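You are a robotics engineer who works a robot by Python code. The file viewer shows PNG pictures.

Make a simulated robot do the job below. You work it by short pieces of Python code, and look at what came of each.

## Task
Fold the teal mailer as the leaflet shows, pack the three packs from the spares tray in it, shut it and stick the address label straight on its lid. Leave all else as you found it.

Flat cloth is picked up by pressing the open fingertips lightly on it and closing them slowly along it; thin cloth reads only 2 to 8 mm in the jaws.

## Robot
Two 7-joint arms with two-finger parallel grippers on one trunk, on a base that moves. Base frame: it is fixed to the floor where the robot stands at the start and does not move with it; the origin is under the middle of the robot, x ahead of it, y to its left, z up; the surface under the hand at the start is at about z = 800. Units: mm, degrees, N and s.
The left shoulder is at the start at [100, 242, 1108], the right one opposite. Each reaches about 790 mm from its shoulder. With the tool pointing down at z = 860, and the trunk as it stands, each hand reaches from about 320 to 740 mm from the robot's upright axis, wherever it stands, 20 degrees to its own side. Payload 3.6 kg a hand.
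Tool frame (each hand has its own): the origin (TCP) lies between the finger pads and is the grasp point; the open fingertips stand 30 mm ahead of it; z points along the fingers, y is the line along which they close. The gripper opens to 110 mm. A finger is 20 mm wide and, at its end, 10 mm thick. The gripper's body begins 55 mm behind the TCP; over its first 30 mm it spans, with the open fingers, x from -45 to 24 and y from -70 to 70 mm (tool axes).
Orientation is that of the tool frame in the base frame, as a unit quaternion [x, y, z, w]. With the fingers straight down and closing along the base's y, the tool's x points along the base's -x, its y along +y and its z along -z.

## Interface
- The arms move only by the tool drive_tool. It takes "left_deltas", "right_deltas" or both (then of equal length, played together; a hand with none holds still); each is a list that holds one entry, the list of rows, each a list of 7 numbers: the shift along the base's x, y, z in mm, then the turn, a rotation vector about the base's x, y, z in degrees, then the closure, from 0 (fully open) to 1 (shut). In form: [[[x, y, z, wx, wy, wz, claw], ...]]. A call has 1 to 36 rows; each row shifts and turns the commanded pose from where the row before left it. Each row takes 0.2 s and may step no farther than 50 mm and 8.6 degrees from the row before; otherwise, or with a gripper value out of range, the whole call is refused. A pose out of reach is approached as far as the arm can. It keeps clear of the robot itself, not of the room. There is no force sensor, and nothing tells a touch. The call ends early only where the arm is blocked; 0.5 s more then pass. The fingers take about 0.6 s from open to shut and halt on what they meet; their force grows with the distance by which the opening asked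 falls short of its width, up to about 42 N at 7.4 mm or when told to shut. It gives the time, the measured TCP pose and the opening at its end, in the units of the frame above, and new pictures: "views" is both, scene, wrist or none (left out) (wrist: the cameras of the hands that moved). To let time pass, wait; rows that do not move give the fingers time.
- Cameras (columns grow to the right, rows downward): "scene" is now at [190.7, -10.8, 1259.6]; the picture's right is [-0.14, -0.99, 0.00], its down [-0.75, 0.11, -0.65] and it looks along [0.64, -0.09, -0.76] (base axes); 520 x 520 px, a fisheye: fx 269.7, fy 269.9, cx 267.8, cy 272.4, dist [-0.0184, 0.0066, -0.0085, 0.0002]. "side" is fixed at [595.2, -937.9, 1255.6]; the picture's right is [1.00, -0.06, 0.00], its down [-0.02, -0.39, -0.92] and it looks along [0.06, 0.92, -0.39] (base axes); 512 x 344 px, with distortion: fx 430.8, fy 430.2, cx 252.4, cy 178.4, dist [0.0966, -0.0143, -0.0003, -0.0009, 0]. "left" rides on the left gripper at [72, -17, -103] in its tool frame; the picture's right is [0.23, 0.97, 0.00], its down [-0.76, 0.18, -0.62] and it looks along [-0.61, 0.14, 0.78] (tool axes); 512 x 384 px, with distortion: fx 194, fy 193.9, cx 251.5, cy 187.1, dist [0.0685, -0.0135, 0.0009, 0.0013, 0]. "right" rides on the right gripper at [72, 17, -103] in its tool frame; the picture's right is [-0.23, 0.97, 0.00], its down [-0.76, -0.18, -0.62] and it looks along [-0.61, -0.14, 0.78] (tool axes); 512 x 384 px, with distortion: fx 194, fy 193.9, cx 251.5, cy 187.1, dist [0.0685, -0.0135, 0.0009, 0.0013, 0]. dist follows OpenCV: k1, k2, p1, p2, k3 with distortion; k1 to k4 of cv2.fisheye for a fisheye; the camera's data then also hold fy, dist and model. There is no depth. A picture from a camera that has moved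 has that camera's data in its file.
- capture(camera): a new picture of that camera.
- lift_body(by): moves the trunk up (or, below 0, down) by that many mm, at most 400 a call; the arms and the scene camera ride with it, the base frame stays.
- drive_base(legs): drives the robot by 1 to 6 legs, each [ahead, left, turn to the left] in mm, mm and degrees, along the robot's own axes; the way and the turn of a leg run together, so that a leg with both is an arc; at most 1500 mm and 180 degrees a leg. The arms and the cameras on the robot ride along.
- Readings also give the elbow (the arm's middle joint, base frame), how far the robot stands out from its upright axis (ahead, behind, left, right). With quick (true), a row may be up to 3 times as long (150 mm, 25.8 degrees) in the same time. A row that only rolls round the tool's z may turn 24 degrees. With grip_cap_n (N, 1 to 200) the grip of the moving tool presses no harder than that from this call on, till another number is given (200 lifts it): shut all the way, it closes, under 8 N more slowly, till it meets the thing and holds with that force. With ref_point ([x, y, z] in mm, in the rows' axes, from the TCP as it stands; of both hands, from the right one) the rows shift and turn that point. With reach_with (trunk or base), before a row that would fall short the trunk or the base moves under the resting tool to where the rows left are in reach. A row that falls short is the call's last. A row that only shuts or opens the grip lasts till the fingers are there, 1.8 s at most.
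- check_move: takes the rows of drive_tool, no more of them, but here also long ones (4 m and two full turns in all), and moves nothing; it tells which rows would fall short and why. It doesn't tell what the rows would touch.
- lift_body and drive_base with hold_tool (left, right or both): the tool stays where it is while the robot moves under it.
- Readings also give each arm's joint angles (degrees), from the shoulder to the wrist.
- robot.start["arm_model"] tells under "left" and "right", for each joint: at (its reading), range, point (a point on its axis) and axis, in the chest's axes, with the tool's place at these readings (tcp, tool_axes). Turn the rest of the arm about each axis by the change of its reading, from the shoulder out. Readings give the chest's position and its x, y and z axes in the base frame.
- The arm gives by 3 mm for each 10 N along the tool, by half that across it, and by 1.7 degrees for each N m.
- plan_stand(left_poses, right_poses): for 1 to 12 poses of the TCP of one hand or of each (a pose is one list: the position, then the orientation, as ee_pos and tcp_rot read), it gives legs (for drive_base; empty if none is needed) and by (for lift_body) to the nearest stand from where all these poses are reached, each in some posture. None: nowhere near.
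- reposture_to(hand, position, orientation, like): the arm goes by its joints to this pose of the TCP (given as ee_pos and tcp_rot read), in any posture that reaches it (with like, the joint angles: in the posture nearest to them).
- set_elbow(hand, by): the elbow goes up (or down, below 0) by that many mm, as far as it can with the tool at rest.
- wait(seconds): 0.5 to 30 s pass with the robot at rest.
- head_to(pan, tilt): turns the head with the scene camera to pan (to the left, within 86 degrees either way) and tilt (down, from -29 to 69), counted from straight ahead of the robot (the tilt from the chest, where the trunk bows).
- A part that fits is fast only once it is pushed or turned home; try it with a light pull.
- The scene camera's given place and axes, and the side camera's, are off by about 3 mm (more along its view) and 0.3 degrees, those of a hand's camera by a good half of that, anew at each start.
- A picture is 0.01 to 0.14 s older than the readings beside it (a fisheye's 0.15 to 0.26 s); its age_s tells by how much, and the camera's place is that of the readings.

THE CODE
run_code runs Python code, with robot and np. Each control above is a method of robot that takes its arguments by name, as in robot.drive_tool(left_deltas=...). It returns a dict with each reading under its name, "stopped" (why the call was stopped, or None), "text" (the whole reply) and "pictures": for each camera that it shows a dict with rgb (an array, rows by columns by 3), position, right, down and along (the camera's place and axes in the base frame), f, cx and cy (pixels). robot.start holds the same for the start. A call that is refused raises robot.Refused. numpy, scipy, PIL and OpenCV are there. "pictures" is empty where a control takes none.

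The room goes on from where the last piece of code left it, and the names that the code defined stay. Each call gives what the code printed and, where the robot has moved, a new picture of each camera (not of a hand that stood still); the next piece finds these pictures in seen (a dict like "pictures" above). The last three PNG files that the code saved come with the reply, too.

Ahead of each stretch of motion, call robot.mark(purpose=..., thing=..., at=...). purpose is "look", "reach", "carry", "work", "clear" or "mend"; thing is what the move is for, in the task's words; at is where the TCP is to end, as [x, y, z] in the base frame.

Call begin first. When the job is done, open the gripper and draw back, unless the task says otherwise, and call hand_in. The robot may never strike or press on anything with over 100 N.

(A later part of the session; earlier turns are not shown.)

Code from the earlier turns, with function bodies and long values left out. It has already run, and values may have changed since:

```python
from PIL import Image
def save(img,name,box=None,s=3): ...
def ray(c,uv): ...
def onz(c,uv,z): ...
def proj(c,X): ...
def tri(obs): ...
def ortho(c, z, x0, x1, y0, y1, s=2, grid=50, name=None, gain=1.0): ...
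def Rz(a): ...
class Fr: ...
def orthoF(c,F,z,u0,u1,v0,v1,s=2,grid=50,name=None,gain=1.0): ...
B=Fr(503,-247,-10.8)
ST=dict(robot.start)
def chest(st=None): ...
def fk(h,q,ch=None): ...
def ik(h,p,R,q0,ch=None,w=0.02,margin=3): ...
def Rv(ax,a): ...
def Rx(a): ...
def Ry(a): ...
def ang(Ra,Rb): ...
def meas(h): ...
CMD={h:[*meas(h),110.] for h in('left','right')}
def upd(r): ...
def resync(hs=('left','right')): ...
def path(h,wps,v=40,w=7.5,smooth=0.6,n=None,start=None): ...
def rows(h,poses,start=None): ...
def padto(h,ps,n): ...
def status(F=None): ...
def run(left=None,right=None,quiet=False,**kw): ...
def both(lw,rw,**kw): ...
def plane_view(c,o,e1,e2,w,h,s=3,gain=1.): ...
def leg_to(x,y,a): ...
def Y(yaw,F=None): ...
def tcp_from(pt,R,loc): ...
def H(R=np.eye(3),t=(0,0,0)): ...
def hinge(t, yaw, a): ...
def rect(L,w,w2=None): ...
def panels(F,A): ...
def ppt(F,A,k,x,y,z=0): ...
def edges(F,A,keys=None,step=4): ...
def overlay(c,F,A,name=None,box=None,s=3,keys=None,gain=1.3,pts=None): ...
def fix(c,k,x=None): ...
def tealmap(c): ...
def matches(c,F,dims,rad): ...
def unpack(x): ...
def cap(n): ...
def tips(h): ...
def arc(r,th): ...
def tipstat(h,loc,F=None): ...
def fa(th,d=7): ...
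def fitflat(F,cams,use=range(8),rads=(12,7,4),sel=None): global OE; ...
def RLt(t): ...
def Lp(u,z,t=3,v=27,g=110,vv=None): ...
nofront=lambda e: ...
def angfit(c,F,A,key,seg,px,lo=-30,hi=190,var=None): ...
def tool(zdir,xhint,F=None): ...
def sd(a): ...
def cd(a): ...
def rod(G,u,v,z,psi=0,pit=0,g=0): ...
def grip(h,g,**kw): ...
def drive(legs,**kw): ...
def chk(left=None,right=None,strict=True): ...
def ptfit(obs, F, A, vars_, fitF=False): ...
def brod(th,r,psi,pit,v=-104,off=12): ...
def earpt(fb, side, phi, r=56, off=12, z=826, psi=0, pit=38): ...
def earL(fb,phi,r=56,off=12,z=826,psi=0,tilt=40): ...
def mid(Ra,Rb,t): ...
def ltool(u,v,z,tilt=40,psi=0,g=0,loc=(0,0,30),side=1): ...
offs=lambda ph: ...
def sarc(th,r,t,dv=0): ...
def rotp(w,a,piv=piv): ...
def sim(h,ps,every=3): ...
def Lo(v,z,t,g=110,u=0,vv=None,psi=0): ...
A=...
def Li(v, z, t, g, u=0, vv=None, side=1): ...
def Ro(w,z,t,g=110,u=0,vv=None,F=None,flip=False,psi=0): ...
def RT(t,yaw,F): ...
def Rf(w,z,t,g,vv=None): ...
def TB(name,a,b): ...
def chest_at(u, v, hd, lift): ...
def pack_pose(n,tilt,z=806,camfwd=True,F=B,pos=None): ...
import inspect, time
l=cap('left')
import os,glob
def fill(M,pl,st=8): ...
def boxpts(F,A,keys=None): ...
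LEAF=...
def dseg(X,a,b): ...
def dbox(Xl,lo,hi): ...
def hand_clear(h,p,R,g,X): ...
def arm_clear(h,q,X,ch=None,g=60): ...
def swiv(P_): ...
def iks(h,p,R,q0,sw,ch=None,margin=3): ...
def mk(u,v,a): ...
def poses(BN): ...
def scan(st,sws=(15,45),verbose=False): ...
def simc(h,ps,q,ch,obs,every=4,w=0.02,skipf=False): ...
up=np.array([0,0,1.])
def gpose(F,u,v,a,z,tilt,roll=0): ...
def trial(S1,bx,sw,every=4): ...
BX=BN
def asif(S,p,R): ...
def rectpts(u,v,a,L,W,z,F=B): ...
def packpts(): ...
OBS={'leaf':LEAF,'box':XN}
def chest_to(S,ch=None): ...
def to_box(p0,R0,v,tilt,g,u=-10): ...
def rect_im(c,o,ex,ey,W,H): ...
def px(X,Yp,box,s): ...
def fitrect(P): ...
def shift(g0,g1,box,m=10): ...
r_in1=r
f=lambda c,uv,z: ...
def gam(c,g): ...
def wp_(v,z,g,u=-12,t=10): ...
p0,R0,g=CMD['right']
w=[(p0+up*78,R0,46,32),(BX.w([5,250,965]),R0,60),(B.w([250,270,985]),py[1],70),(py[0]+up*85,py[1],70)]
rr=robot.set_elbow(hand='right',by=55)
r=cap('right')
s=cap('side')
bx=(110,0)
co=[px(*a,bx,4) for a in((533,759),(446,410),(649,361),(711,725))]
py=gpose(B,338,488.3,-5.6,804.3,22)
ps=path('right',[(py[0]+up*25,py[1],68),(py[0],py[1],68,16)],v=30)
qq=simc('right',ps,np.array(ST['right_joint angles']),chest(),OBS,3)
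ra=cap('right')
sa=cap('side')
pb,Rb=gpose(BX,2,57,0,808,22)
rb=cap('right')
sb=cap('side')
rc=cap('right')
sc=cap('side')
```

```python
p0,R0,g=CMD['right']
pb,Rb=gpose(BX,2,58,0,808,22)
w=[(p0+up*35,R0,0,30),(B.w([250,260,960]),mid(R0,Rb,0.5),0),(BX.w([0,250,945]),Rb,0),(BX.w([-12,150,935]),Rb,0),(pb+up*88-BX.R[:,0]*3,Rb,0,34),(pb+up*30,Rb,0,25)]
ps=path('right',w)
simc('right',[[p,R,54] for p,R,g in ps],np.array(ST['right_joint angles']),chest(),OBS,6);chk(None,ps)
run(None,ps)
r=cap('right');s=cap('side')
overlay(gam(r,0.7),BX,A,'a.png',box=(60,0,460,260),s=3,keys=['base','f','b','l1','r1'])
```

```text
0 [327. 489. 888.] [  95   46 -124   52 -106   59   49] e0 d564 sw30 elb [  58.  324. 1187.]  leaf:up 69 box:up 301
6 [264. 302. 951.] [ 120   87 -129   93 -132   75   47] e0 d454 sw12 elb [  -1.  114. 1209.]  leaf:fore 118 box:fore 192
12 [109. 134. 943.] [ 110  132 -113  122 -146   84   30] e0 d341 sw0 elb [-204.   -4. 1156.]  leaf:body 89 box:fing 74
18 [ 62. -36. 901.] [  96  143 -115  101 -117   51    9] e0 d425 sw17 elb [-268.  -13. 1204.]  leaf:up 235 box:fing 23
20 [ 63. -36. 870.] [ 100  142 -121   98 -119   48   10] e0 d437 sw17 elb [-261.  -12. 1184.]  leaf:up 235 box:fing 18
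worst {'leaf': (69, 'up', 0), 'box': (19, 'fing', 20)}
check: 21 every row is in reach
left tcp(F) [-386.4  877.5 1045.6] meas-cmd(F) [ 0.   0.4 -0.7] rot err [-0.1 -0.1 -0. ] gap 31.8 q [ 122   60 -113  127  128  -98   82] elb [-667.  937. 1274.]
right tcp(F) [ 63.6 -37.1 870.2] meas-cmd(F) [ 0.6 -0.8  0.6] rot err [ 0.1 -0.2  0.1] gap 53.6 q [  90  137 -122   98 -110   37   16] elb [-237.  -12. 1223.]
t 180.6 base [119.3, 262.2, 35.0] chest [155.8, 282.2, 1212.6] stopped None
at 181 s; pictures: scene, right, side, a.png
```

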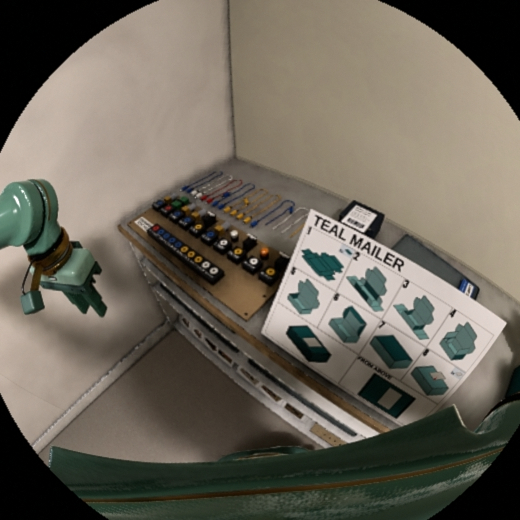

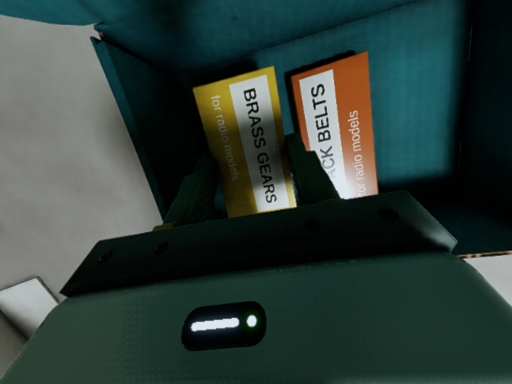

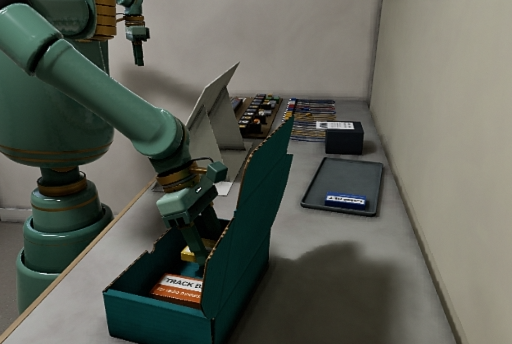

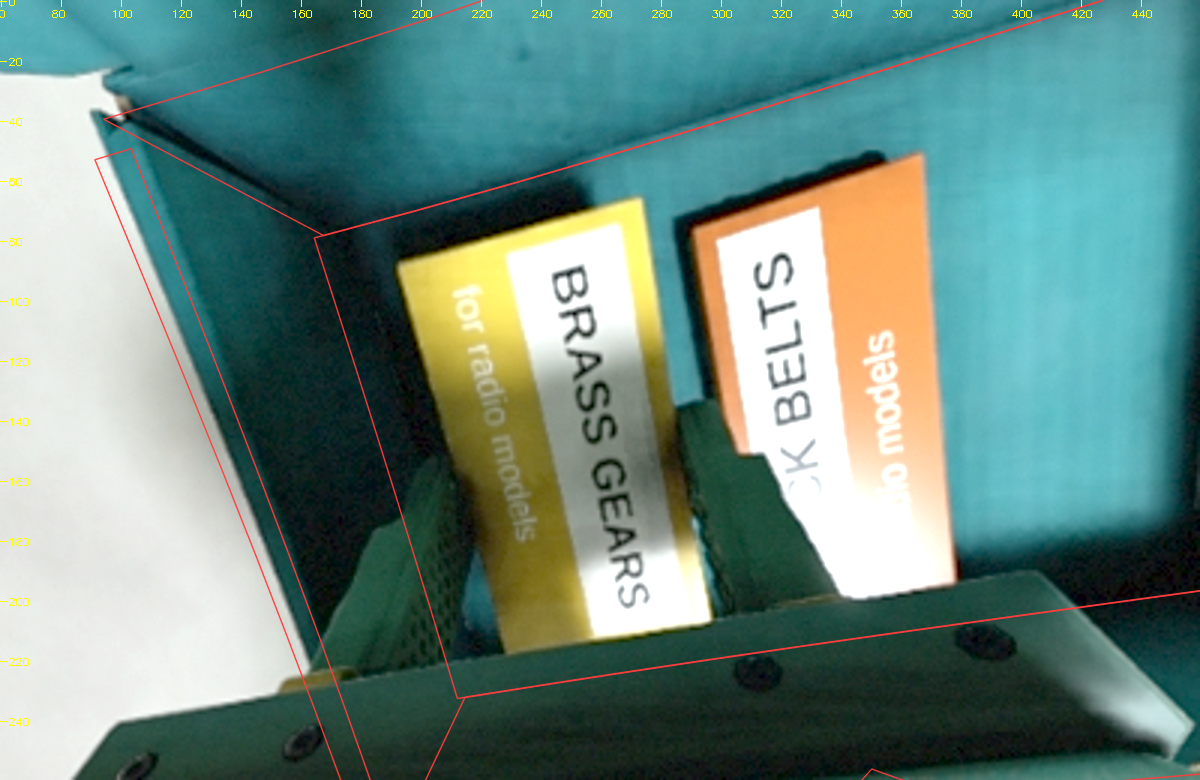

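```python
f=lambda c,uv,z:BX.l(np.ravel(onz(c,np.array(uv,float),z))).round(1)
oc=[f(r,px(*a,(60,0),3),818.5) for a in((692,226),(923,152),(958,582))];print(oc, 'finger',BX.l(tips('right'))[[2,7]].round(1))
assert oc[0][1]<19
def yb(v,z,g,u=1): 
    p,R=gpose(BX,u,v,0,z,22);return [p,R,g]
ps=path('right',[tuple(yb(58,807.5,0))+(14,),tuple(yb(1,807,0))+(14,),tuple(yb(1,804.5,0))+(4,)],smooth=0.4)
ps+=[yb(1,804.5,0),yb(1,804.5,56),yb(1,805,60),yb(1,806,60)]
chk(None,ps)
robot.mark(purpose='carry',thing='yellow pack',at=[float(x) for x in ps[-1][0]])
run(None,ps)
r=cap('right');overlay(gam(r,0.7),BX,None,'a.png',box=(60,0,460,260),s=2.5)
pbl=gpose(B,323,270.5,-8.5,804.3,15)
p0,R0,g=CMD['right']
w=[(p0+up*30,R0,60,22),(p0+up*95-BX.R[:,0]*8,R0,60,36),(BX.w([-12,150,940]),R0,62),(BX.w([10,255,950]),R0,64),(pbl[0]+up*85-B.R[:,0]*10,pbl[1],64)]
ps=path('right',w);q=simc('right',ps,np.array(ST['right_joint angles']),chest(),OBS,6,skipf=True);chk(None,ps)
robot.mark(purpose='reach',thing='blue pack',at=[float(x) for x in pbl[0]])
run(None,ps)
r=cap('right');s=cap('side')
overlay(r,BX,None,'b.png',box=(110,0,410,260),s=4,gain=1.3,pts=packpts());overlay(gam(s,0.7),BX,None,'c.png',box=(100,190,260,330),s=6)
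```

```text
[array([ 53.3,  16.8, 818.5]), array([ 54.9, -38. , 818.5]), array([-57. , -43.3, 818.5])] finger [[ 12.2  20.6 846.1]
 [ 12.   94.2 846.3]]
check: 12 every row is in reach
left tcp(F) [-386.5  877.5 1045.6] meas-cmd(F) [-0.1  0.4 -0.7] rot err [ 0.  -0.1 -0. ] gap 31.8 q [ 122   60 -113  127  128  -98   82] elb [-667.  937. 1274.]
right tcp(F) [ 50.  -91.2 836.7] meas-cmd(F) [-0.2  0.7 -0.9] rot err [ 0.1 -0.2  0.1] gap 59.8 q [  97  137 -129   84  -95   34   -5] elb [-238.  -11. 1194.]
t 183.4 base [119.3, 262.2, 35.0] chest [155.8, 282.3, 1212.6] stopped None
0 [ 50. -92. 846.] [  95  137 -128   85  -95   34   -4] e0 d481 sw29 elb [-240.  -13. 1199.]  leaf:up 235 box:body 20
6 [ 71.  22. 938.] [  79  139 -108  113 -117   45   29] e0 d378 sw28 elb [-238.   -7. 1270.]  leaf:body 185 box:cam 59
12 [200. 203. 938.] [  79  106  -94  105 -128   69   45] e0 d412 sw17 elb [ -71.   46. 1225.]  leaf:fore 113 box:body 89
16 [305. 272. 921.] [  82   81  -92   71 -119   73   28] e0 d521 sw12 elb [  16.  142. 1188.]  leaf:up 115 box:fore 167
worst {'leaf': (89, 'body', 10), 'box': (20, 'body', 0)}
check: 17 every row is in reach
left tcp(F) [-386.3  877.7 1045.6] meas-cmd(F) [ 0.1  0.5 -0.7] rot err [ 0.  -0.1 -0. ] gap 31.8 q [ 121   60 -113  127  128  -98   82] elb [-667.  938. 1274.]
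right tcp(F) [305.1 271.3 921.4] meas-cmd(F) [-0.2 -0.4  0.5] rot err [0.2 0.1 0. ] gap 64.1 q [  66   80  -74   71 -123   76   27] elb [  15.  141. 1177.]
t 187.3 base [119.3, 262.2, 35.0] chest [155.5, 283.0, 1215.2] stopped None
at 187 s; pictures: scene, right, side, a.png, b.png, c.png
```

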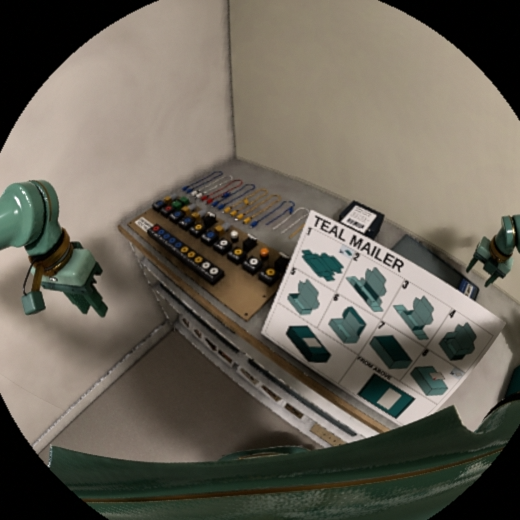

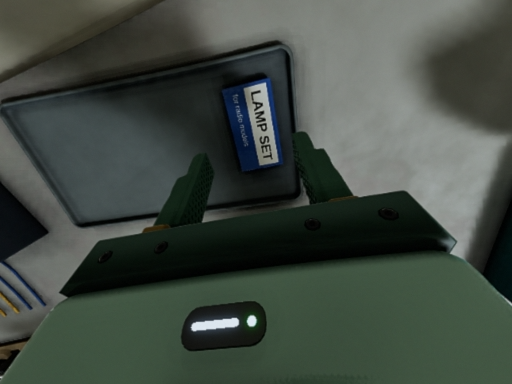

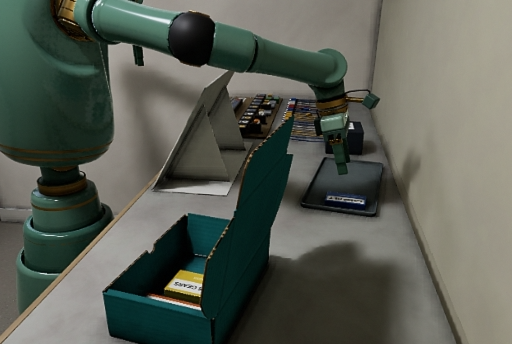

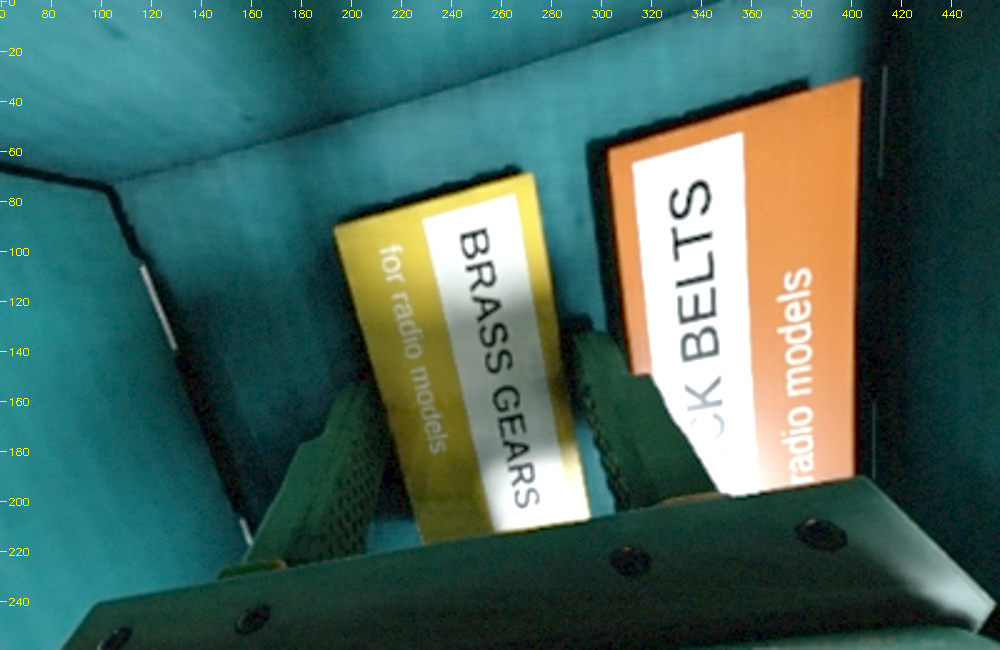

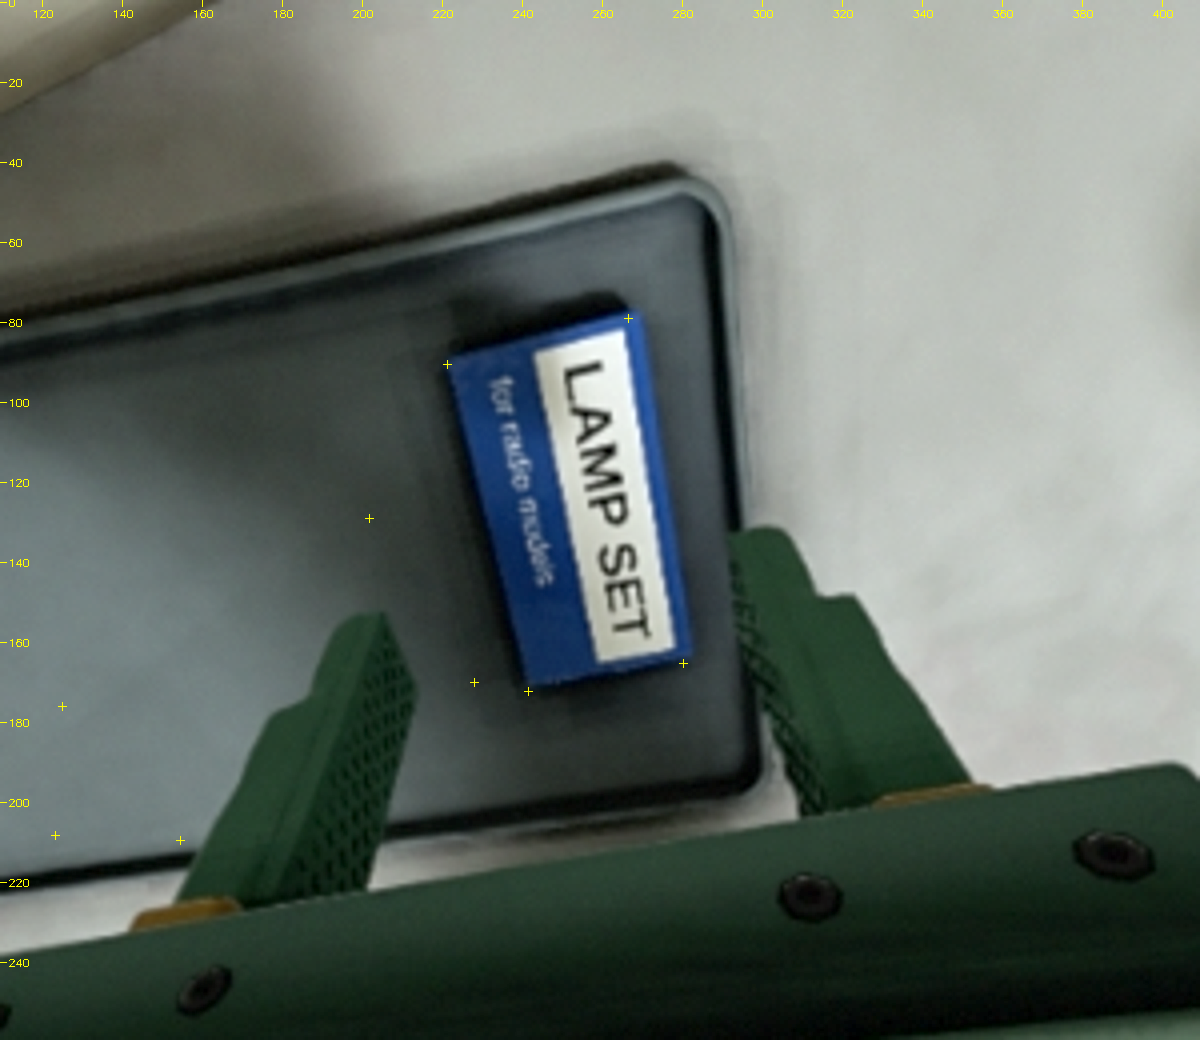

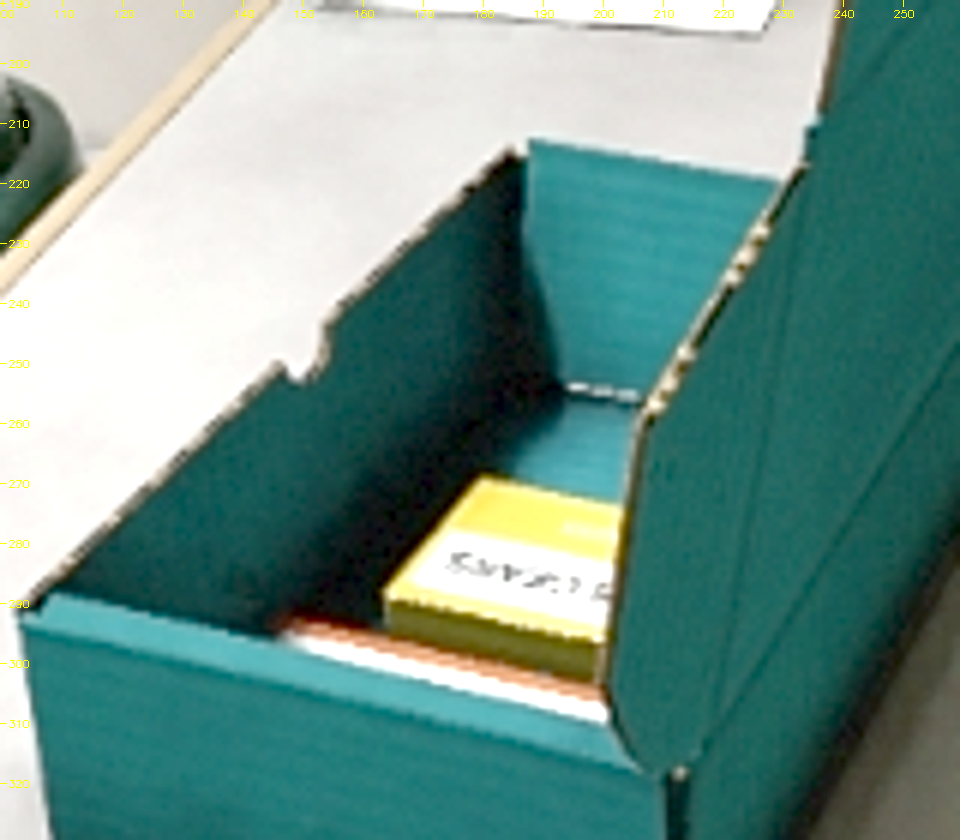

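```python
print(glob.glob('*.png'))
r_b=r
print(seen.keys())
try:
    im=Image.open('a.png');print(im.size)
    a=im.crop((60,140,320,600)).resize((650,1150),Image.BICUBIC);b=im.crop((780,30,1000,490)).resize((550,1150),Image.BICUBIC)
    b=Image.fromarray(np.clip(np.array(b)*2.5,0,255).astype(np.uint8))
    W=Image.new('RGB',(1200,1150));W.paste(a,(0,0));W.paste(b,(650,0));W.save('d.png')
except Exception as e: print(e)
bx=(110,0);co=[px(*a,bx,4) for a in((526,686),(447,357),(638,309),(692,655))]
for z in(818,821): print(z,fitrect([B.l(np.ravel(onz(r,a,z))) for a in co]))
print('rim',[B.l(np.ravel(onz(r,px(*a,bx,4),808))).round(1) for a in((720,300),(738,520))])
print('rim foot',[B.l(np.ravel(onz(r,px(*a,bx,4),803))).round(1) for a in((705,300),(726,520))])
```

```text
['a.png', 'c.png', 'b.png']
dict_keys(['scene', 'right', 'left', 'side'])
(1000, 650)
818 (array([323.3, 269.3]), np.float64(-9.1), np.float64(89.8), np.float64(49.8))
821 (array([323.6, 269.1]), np.float64(-9.1), np.float64(88.6), np.float64(49.2))
rim [array([358.5, 217.6, 808. ]), array([305.3, 227.8, 808. ])]
rim foot [array([360.2, 220.6, 803. ]), array([305.6, 230.5, 803. ])]
at 187 s; pictures: d.png
```

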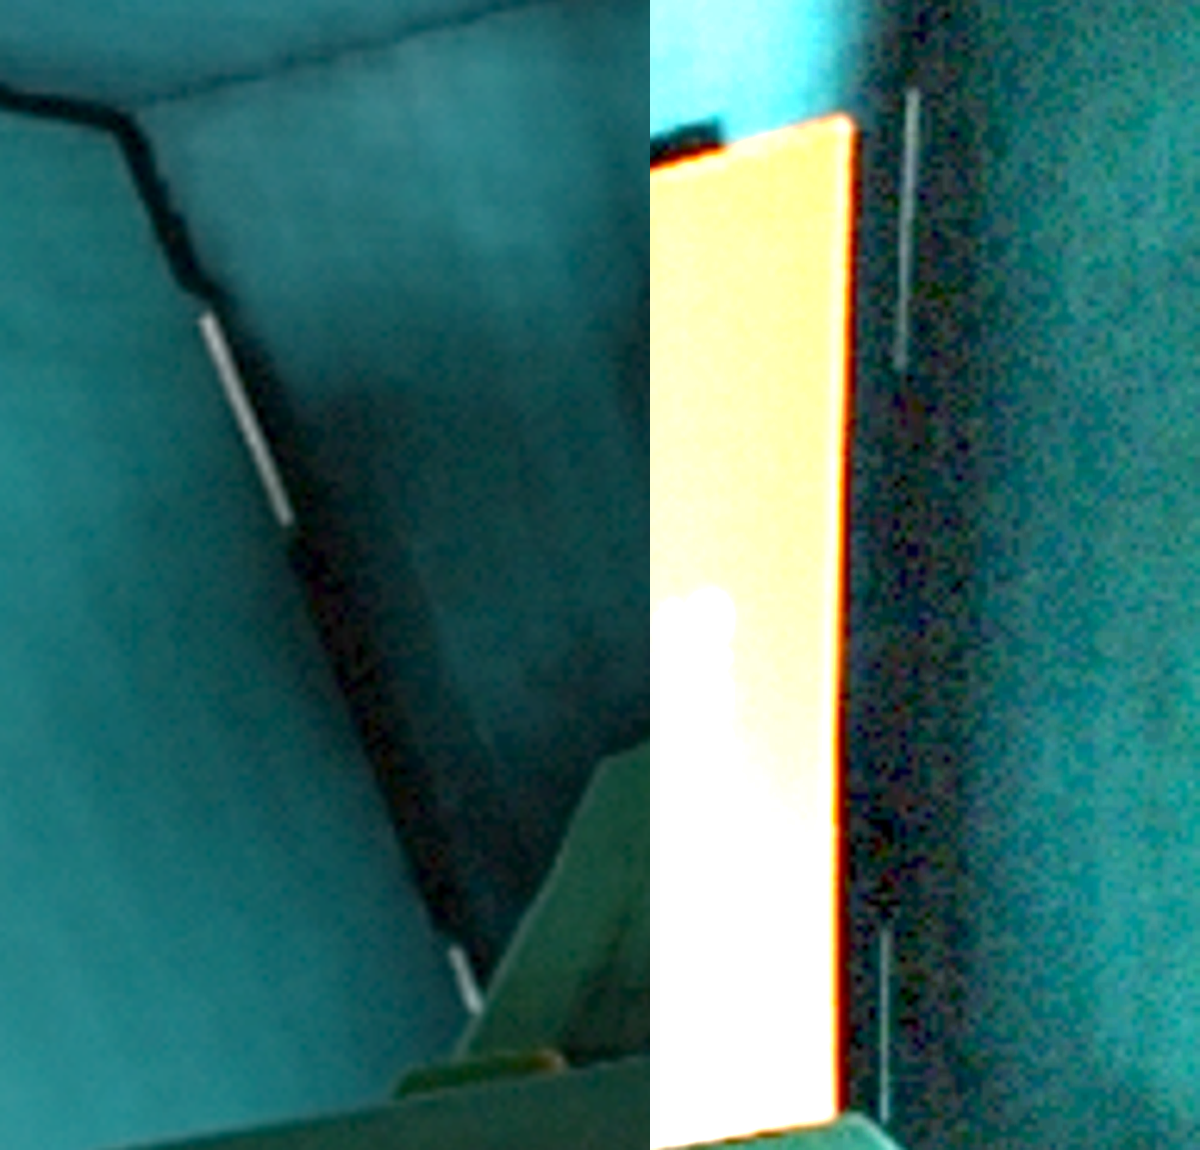

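```python
pbl=gpose(B,321.5,269.3,-9.1,804.5,15)
ps=path('right',[(pbl[0]+up*25,pbl[1],60),(pbl[0],pbl[1],60,15)],v=30)
qq=simc('right',ps,np.array(ST['right_joint angles']),chest(),OBS,0);chk(None,ps)
robot.mark(purpose='reach',thing='blue pack',at=[float(x) for x in pbl[0]])
run(None,ps)
assert abs((meas('right')[0]-CMD['right'][0])[2])<3
grip('right',0,grip_cap_n=36)
assert 44<ST['right_finger_gap']<52
p0,R0,g=CMD['right']
pb,Rb=gpose(BX,0,65,0,808,15)
w=[(p0+up*70,R0,0,28),(B.w([230,215,945]),mid(R0,Rb,0.5),0),(BX.w([0,250,942]),Rb,0),(BX.w([-12,150,935]),Rb,0),(pb+up*88-BX.R[:,0]*3,Rb,0,34),(pb+up*48,Rb,0,25)]
ps=path('right',w)
simc('right',[[p,R,49] for p,R,g in ps],np.array(ST['right_joint angles']),chest(),OBS,6);chk(None,ps)
robot.mark(purpose='carry',thing='blue pack',at=[float(x) for x in pb])
run(None,ps)
r=cap('right');s=cap('side')
overlay(gam(r,0.7),BX,A,'a.png',box=(60,0,460,260),s=3,keys=['base','f','b','l1','r1'])
```

```text
worst {'leaf': (68, 'up', 5), 'box': (138, 'fore', 5)}
check: 6 every row is in reach
left tcp(F) [-386.3  877.8 1045.6] meas-cmd(F) [ 0.1  0.6 -0.7] rot err [-0.1 -0.1 -0. ] gap 31.8 q [ 121   60 -113  127  128  -98   82] elb [-667.  938. 1274.]
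right tcp(F) [312.6 270.8 835. ] meas-cmd(F) [-1.2  0.2 -1.1] rot err [0.2 0.1 0.2] gap 60.1 q [  61   72  -79   58 -115   62   29] elb [  23.  173. 1145.]
t 188.7 base [119.3, 262.2, 35.0] chest [155.7, 283.1, 1214.9] stopped None
left tcp(F) [-386.3  877.7 1045.5] meas-cmd(F) [ 0.1  0.5 -0.8] rot err [ 0.  -0.1 -0. ] gap 31.8 q [ 121   60 -113  127  128  -98   82] elb [-667.  936. 1276.]
right tcp(F) [312.8 271.  834.9] meas-cmd(F) [-1.1  0.5 -1.2] rot err [0.1 0.1 0.1] gap 47.7 q [  61   72  -79   58 -115   62   29] elb [  24.  174. 1142.]
t 189.9 base [119.3, 262.2, 35.0] chest [155.6, 283.1, 1214.9] stopped None
0 [314. 271. 847.] [  62   73  -79   59 -116   64   28] e0 d550 sw14 elb [  24.  171. 1149.]  leaf:up 75 box:fore 141
6 [197. 197. 944.] [  67  106  -84  102 -119   67   41] e0 d422 sw21 elb [ -66.   52. 1244.]  leaf:fore 128 box:body 83
12 [ 74.  24. 932.] [  72  134 -106  109 -105   46   23] e0 d398 sw34 elb [-205.    1. 1289.]  leaf:body 188 box:fing 30
16 [ 66. -30. 888.] [  80  132 -117   97  -99   41   11] e0 d443 sw35 elb [-206.   -6. 1255.]  leaf:up 237 box:fing 16
worst {'leaf': (75, 'up', 0), 'box': (17, 'fing', 16)}
check: 17 every row is in reach
left tcp(F) [-386.4  877.4 1045.6] meas-cmd(F) [ 0.   0.3 -0.7] rot err [-0.1 -0.1 -0. ] gap 31.8 q [ 121   60 -113  127  128  -98   82] elb [-670.  937. 1276.]
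right tcp(F) [ 64.6 -29.5 890.2] meas-cmd(F) [-1.3  0.3  2.6] rot err [-0.  -0.1  0.1] gap 47.7 q [  77  132 -117   97  -96   38   11] elb [-204.   -4. 1263.]
t 193.6 base [119.3, 262.2, 35.0] chest [155.3, 281.7, 1213.8] stopped None
at 194 s; pictures: scene, right, side, a.png
```

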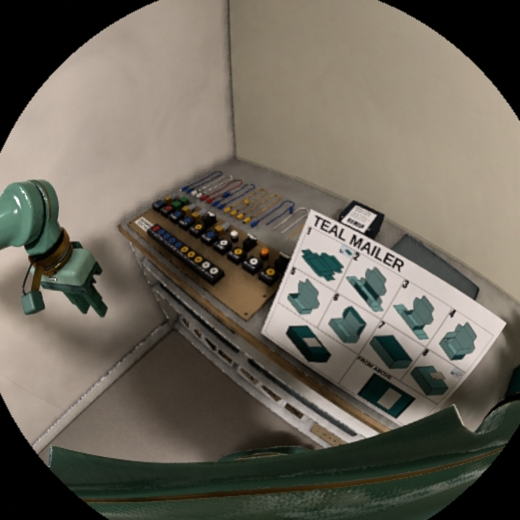

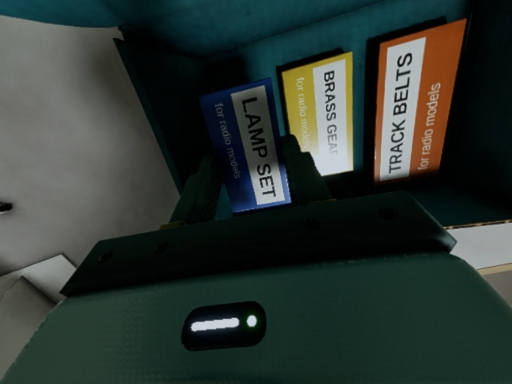

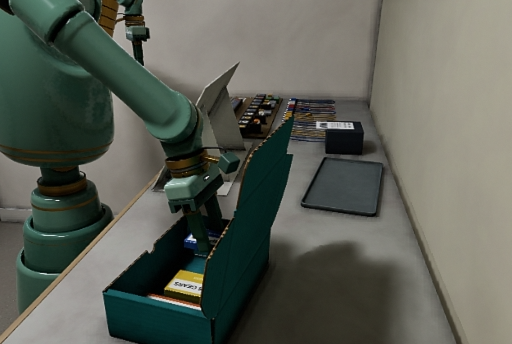

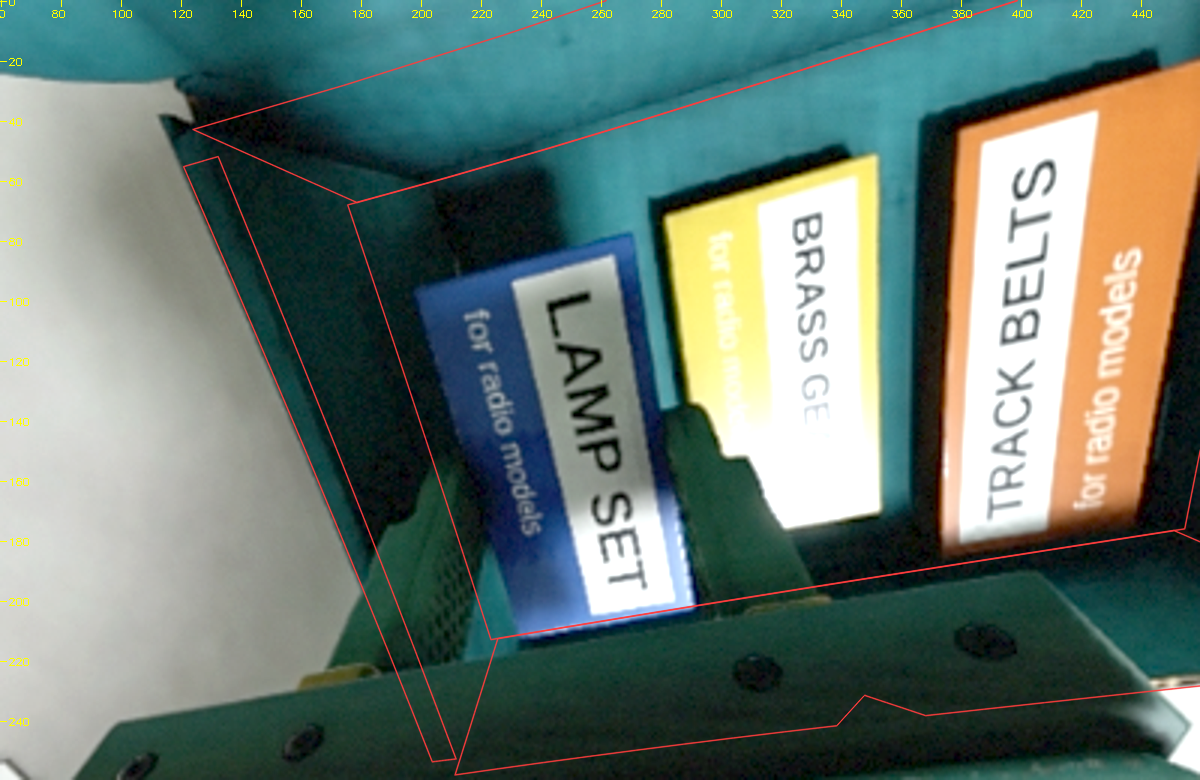

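```python
print('yellow',[f(r,px(*a,(60,0),3),818) for a in((664,214),(878,154),(882,512))])
print('orange',[f(r,px(*a,(60,0),3),818.5) for a in((959,128),(944,560),(1138,532))])
print('wall top outer',[f(r,px(*a,(60,0),3),876) for a in((159,116),(262,340),(366,570))],'foot',f(r,px(428,178,(60,0),3),808))
print('finger',BX.l(tips('right'))[[0,2,5,7]].round(1))
print('back foot',[f(r,px(*a,(60,0),3),803) for a in((560,125),(800,56))])
```

```text
yellow [array([ 53.5,  31.7, 818. ]), array([ 53.2, -23.5, 818. ]), array([-46.5, -24.3, 818. ])]
orange [array([ 53.6, -42.1, 818.5]), array([-67.5, -42.9, 818.5]), array([-68.4, -97.8, 818.5])]
wall top outer [array([ 83.2, 126.2, 876. ]), array([ 43.9, 124.9, 876. ]), array([-12.1, 122.9, 876. ])] foot [ 78.4  95.8 808. ]
finger [[  8.4  41.2 863.9]
 [  8.4  31.2 863.9]
 [  8.3  88.9 863.8]
 [  8.3  98.9 863.8]]
back foot [array([ 82.7,  55.8, 803. ]), array([ 81.3,  -9.6, 803. ])]
at 194 s; pictures: none, as the robot has not moved
```

```python
def bb(v,z,g,u=2): 
    p,R=gpose(BX,u,v,0,z,15);return [p,R,g]
ps=path('right',[tuple(bb(67,830,0))+(16,),tuple(bb(66.5,804,0))+(9,)],smooth=0.4)
ps+=[bb(66.5,804,0),bb(66.5,804,50),bb(66.5,804.5,54),bb(66.5,806,54)]
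chk(None,ps)
run(None,ps)
r0=cap('right')
ps=path('right',[tuple(bb(66.5,835,54))+(16,),tuple(bb(67,890,30,u=-5))+(28,),tuple(wp_(104,892,0,u=-8))+(25,)],smooth=0.4)
robot.mark(purpose='mend',thing='teal mailer left inner wall',at=[float(x) for x in ps[-1][0]])
run(None,ps)
r=cap('right');s=cap('side')
overlay(gam(r,0.7),BX,A,'a.png',box=(60,0,460,260),s=3,keys=['base','f','b','l1','r1']);overlay(gam(s,0.7),BX,None,'b.png',box=(100,190,260,330),s=6)
```

```text
check: 10 every row is in reach
left tcp(F) [-386.4  877.6 1045.6] meas-cmd(F) [ 0.   0.5 -0.7] rot err [ 0.  -0.1 -0. ] gap 31.8 q [ 121   60 -113  127  128  -98   82] elb [-666.  938. 1275.]
right tcp(F) [ 67.5 -27.3 838.8] meas-cmd(F) [-0.7  1.4  1.2] rot err [-0.1 -0.1  0.2] gap 54.4 q [  84  126 -128   92  -98   32   15] elb [-178.   -4. 1235.]
t 196.1 base [119.3, 262.2, 35.0] chest [154.1, 281.9, 1217.1] stopped None
left tcp(F) [-386.5  877.6 1045.6] meas-cmd(F) [-0.1  0.5 -0.7] rot err [ 0.  -0.1 -0. ] gap 31.8 q [ 121   60 -113  127  128  -98   82] elb [-666.  938. 1275.]
right tcp(F) [ 67.8  10.9 924.2] meas-cmd(F) [-0.9  1.4  0.9] rot err [-0.2 -0.2 -0. ] gap 4.3 q [  69  131 -106  104  -96   47   15] elb [-188.    4. 1292.]
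t 197.9 base [119.3, 262.2, 35.0] chest [154.0, 281.9, 1216.8] stopped None
at 198 s; pictures: scene, right, side, a.png, b.png
```

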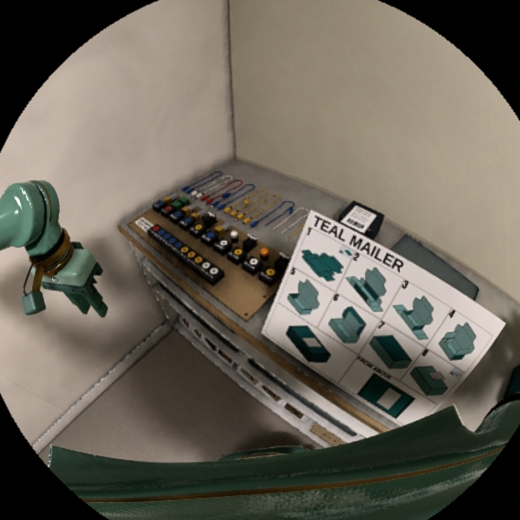

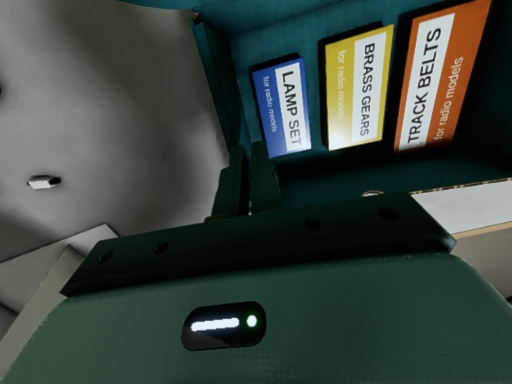

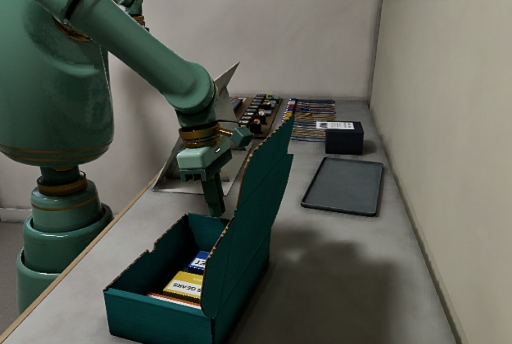

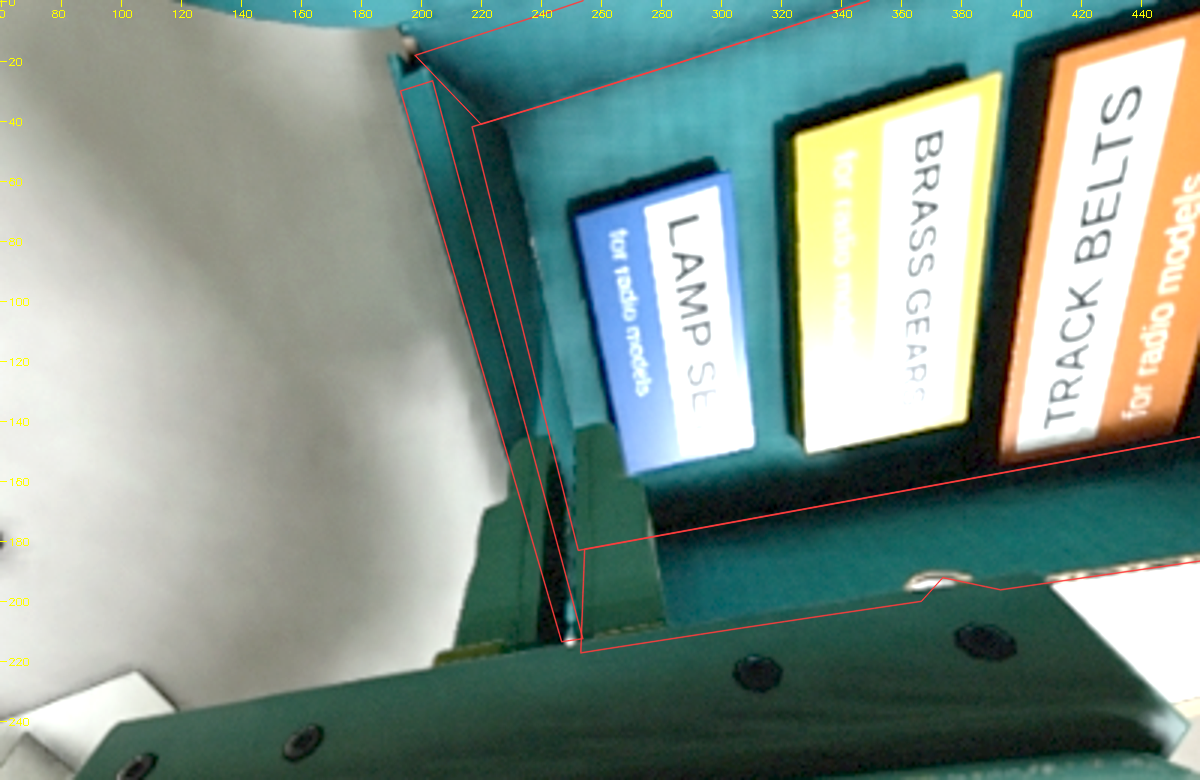

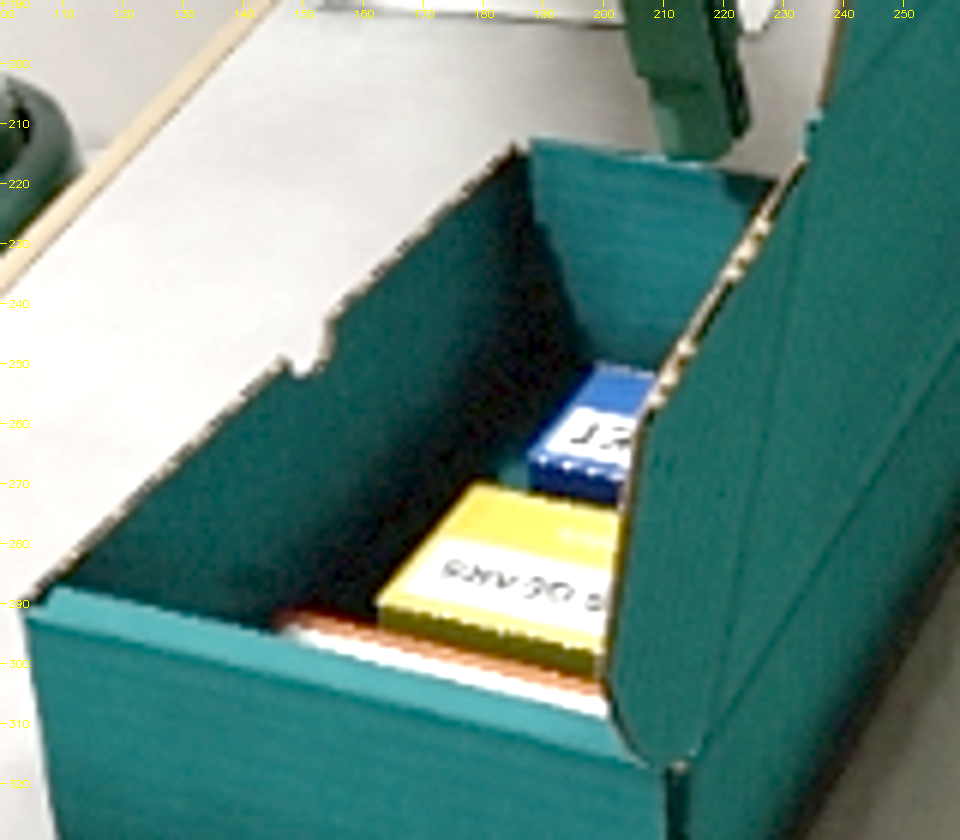

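```python
r_p=r
overlay(gam(r,0.6),BX,None,'a.png',box=(180,0,280,150),s=8,gain=1.4)
overlay(gam(r0,0.6),BX,None,'b.png',box=(90,0,250,220),s=5,gain=1.6)
print(BX.l(r['position']),BX.l(r0['position']))
print('l slit',[mk(-59.5,-187.5,-1.5).l(np.ravel(onz(l,np.array(a),803))).round(1) for a in((264.5,62),(253.5,112))] if isinstance(l,dict) else None)
```

```text
[  39.3   88.5 1038.3] [ 37.   50.3 957.8]
l slit [array([-57.8, 116.4, 803. ]), array([-25.2, 116.6, 803. ])]
at 198 s; pictures: a.png, b.png
```

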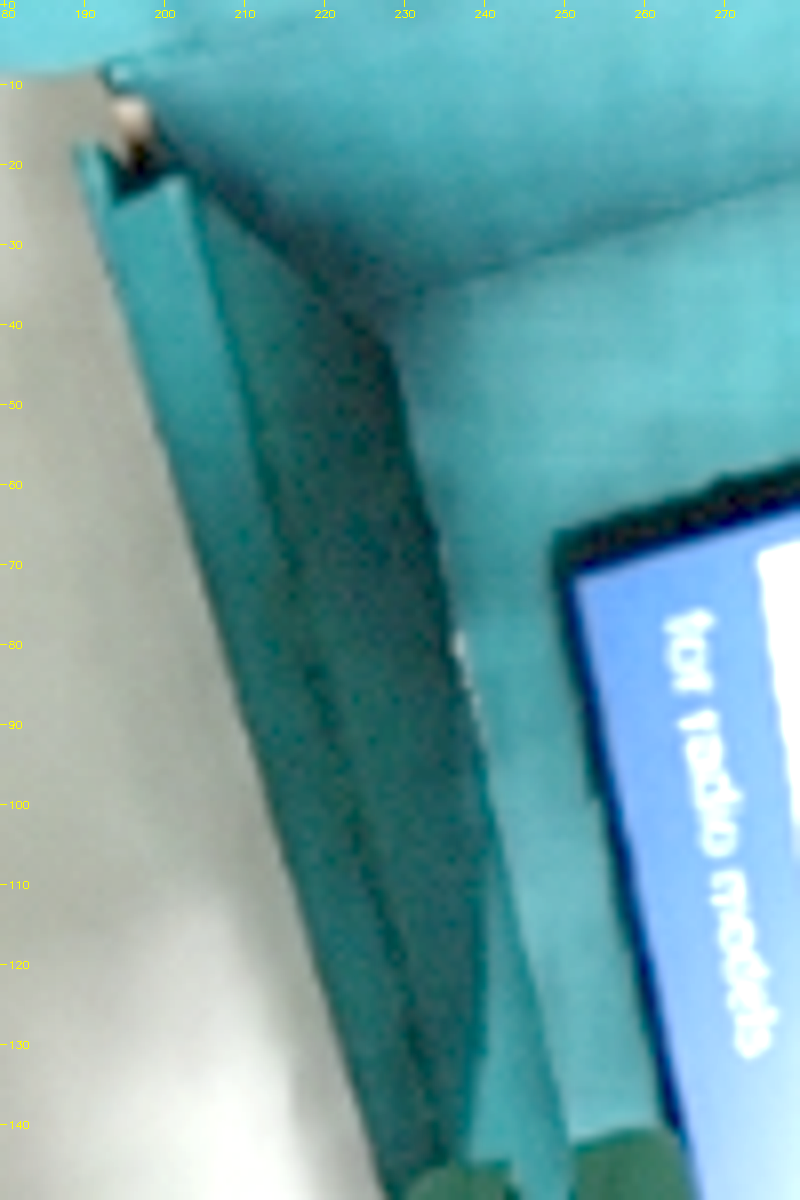

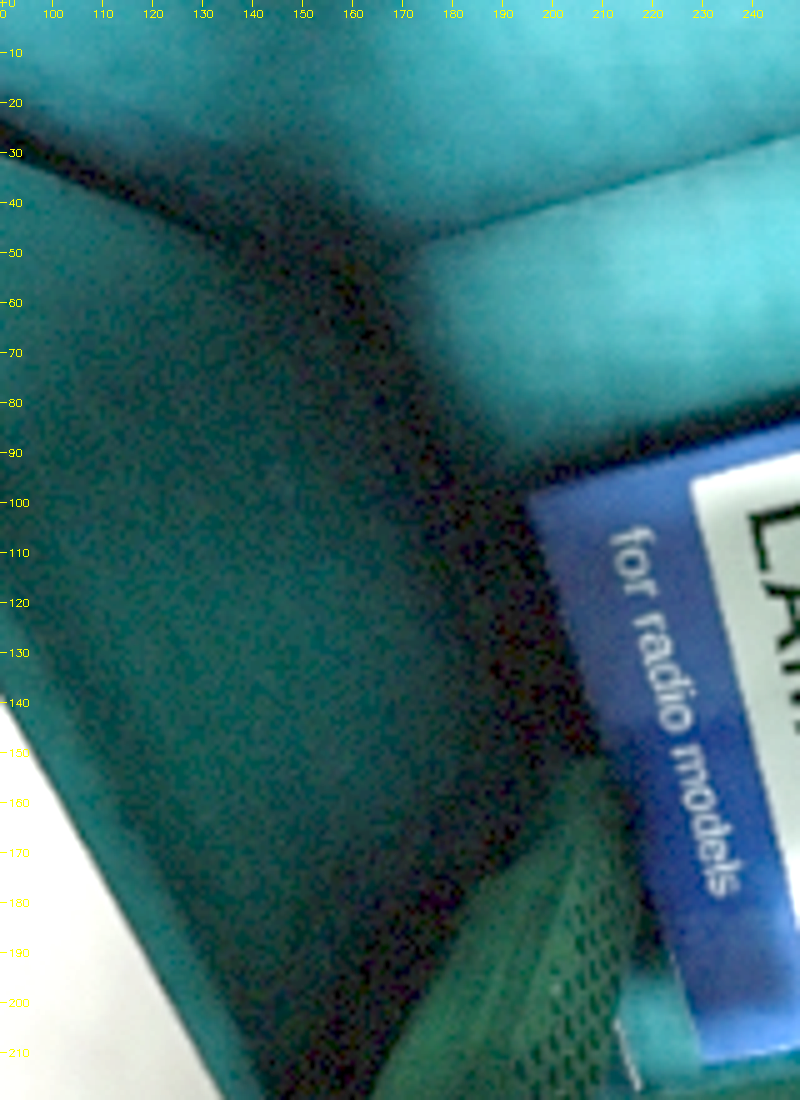

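```python
print('foot',[f(r,a,803.5) for a in((228.5,43),(235,70),(243,105),(250,138))])
print('top inner',[f(r,a,876) for a in((203,22),(216,80),(233.5,143))])
print('top outer',[f(r,a,876) for a in((189.3,18),(208,85),(226.5,145))])
print('right wall r_in1: foot',[f(r_in1,a,803.5) for a in((286,15),(296,105))],'top inner',[f(r_in1,a,876) for a in((308,20),(313,116),(318,190))],'outer',[f(r_in1,a,876) for a in((321,20),(323.5,116),(326,190))])
overlay(gam(r,0.5),BX,None,'a.png',box=(400,0,512,200),s=5,gain=1.6)
# wait a little without moving and look again
time.sleep(2.5);r2=cap('right');print(r2.get('age_s'));overlay(gam(r2,0.6),BX,None,'b.png',box=(180,0,280,150),s=8,gain=1.4)
```

```text
foot [array([ 75. , 112.7, 803.5]), array([ 52.8, 112.3, 803.5]), array([ 19.5, 112.1, 803.5]), array([-17.6, 112.6, 803.5])]
top inner [array([ 77.6, 118.2, 876. ]), array([ 45.8, 120. , 876. ]), array([ -1.2, 119.9, 876. ])]
top outer [array([ 81.2, 126.1, 876. ]), array([ 44.1, 126.8, 876. ]), array([ -1.6, 126.2, 876. ])]
right wall r_in1: foot [array([  78.6, -111.9,  803.5]), array([   1.1, -113.4,  803.5])] top inner [array([  59.7, -115.4,  876. ]), array([   0.1, -115.3,  876. ]), array([ -70.1, -115.2,  876. ])] outer [array([  57.7, -123.5,  876. ]), array([  -1.8, -123.4,  876. ]), array([ -71.6, -122.7,  876. ])]
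0.024
at 198 s; pictures: a.png, b.png
```

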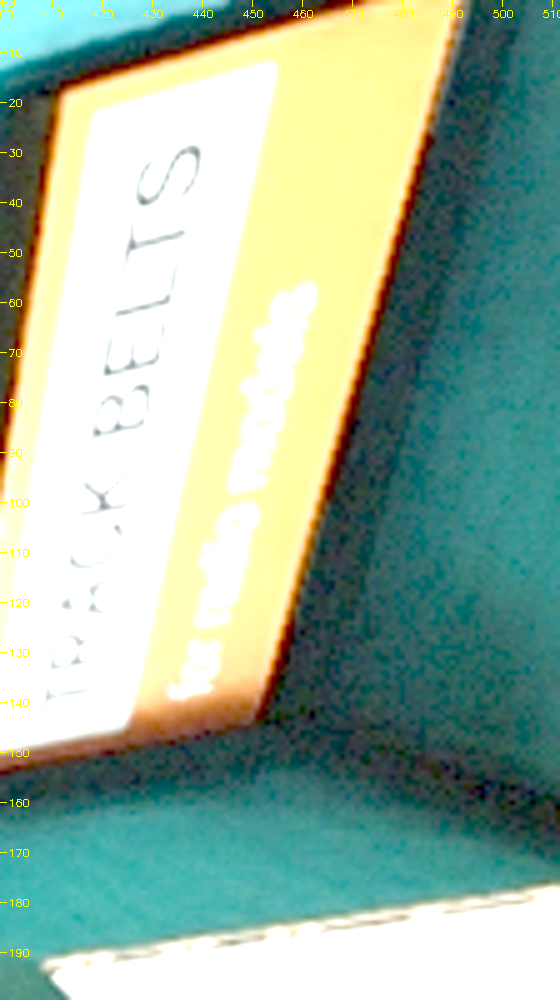

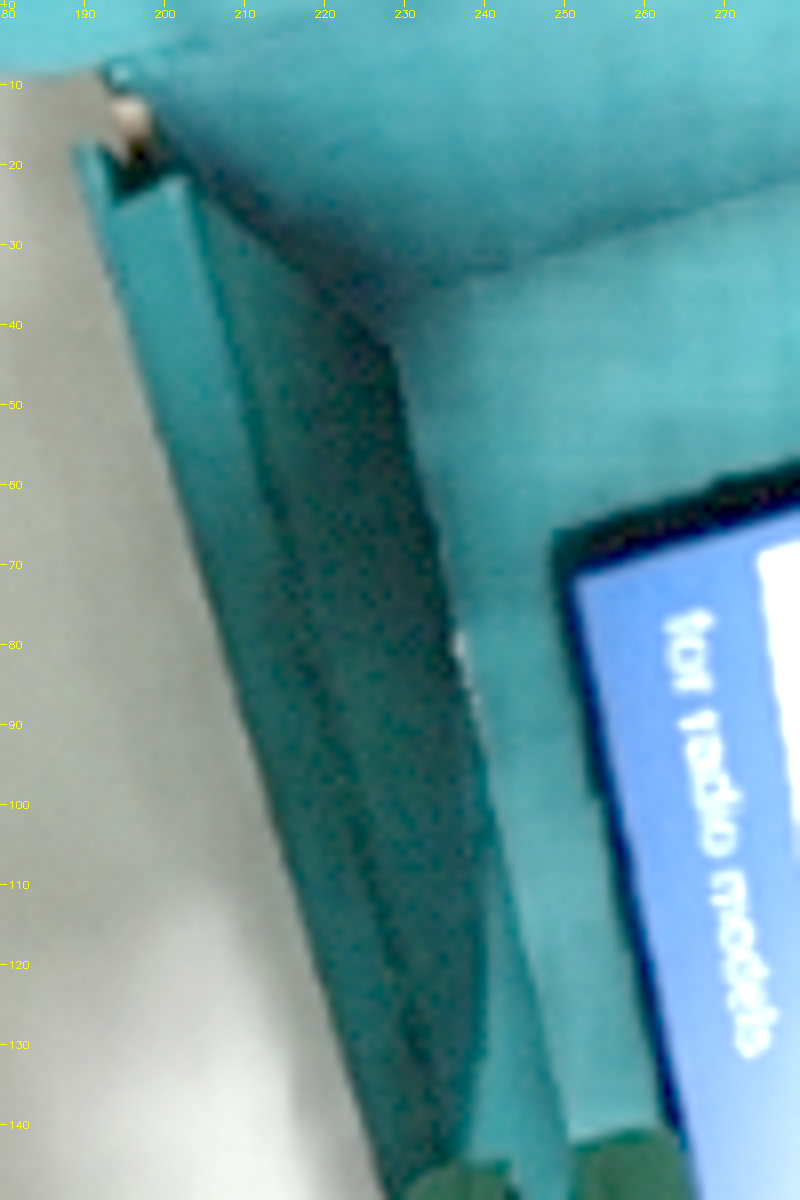

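```python
ims=[overlay(gam(r,0.6),BX,None,box=(185,10,265,150),s=4,gain=1.4)]
for i in range(3):
    rr=robot.wait(seconds=5);upd(rr);r2=cap('right');ims.append(overlay(gam(r2,0.6),BX,None,box=(185,10,265,150),s=4,gain=1.4))
Image.fromarray(np.concatenate(ims,1)).save('a.png');print(ST['clock'])
```

```text
212.9
at 213 s; pictures: scene, right, side, a.png
```

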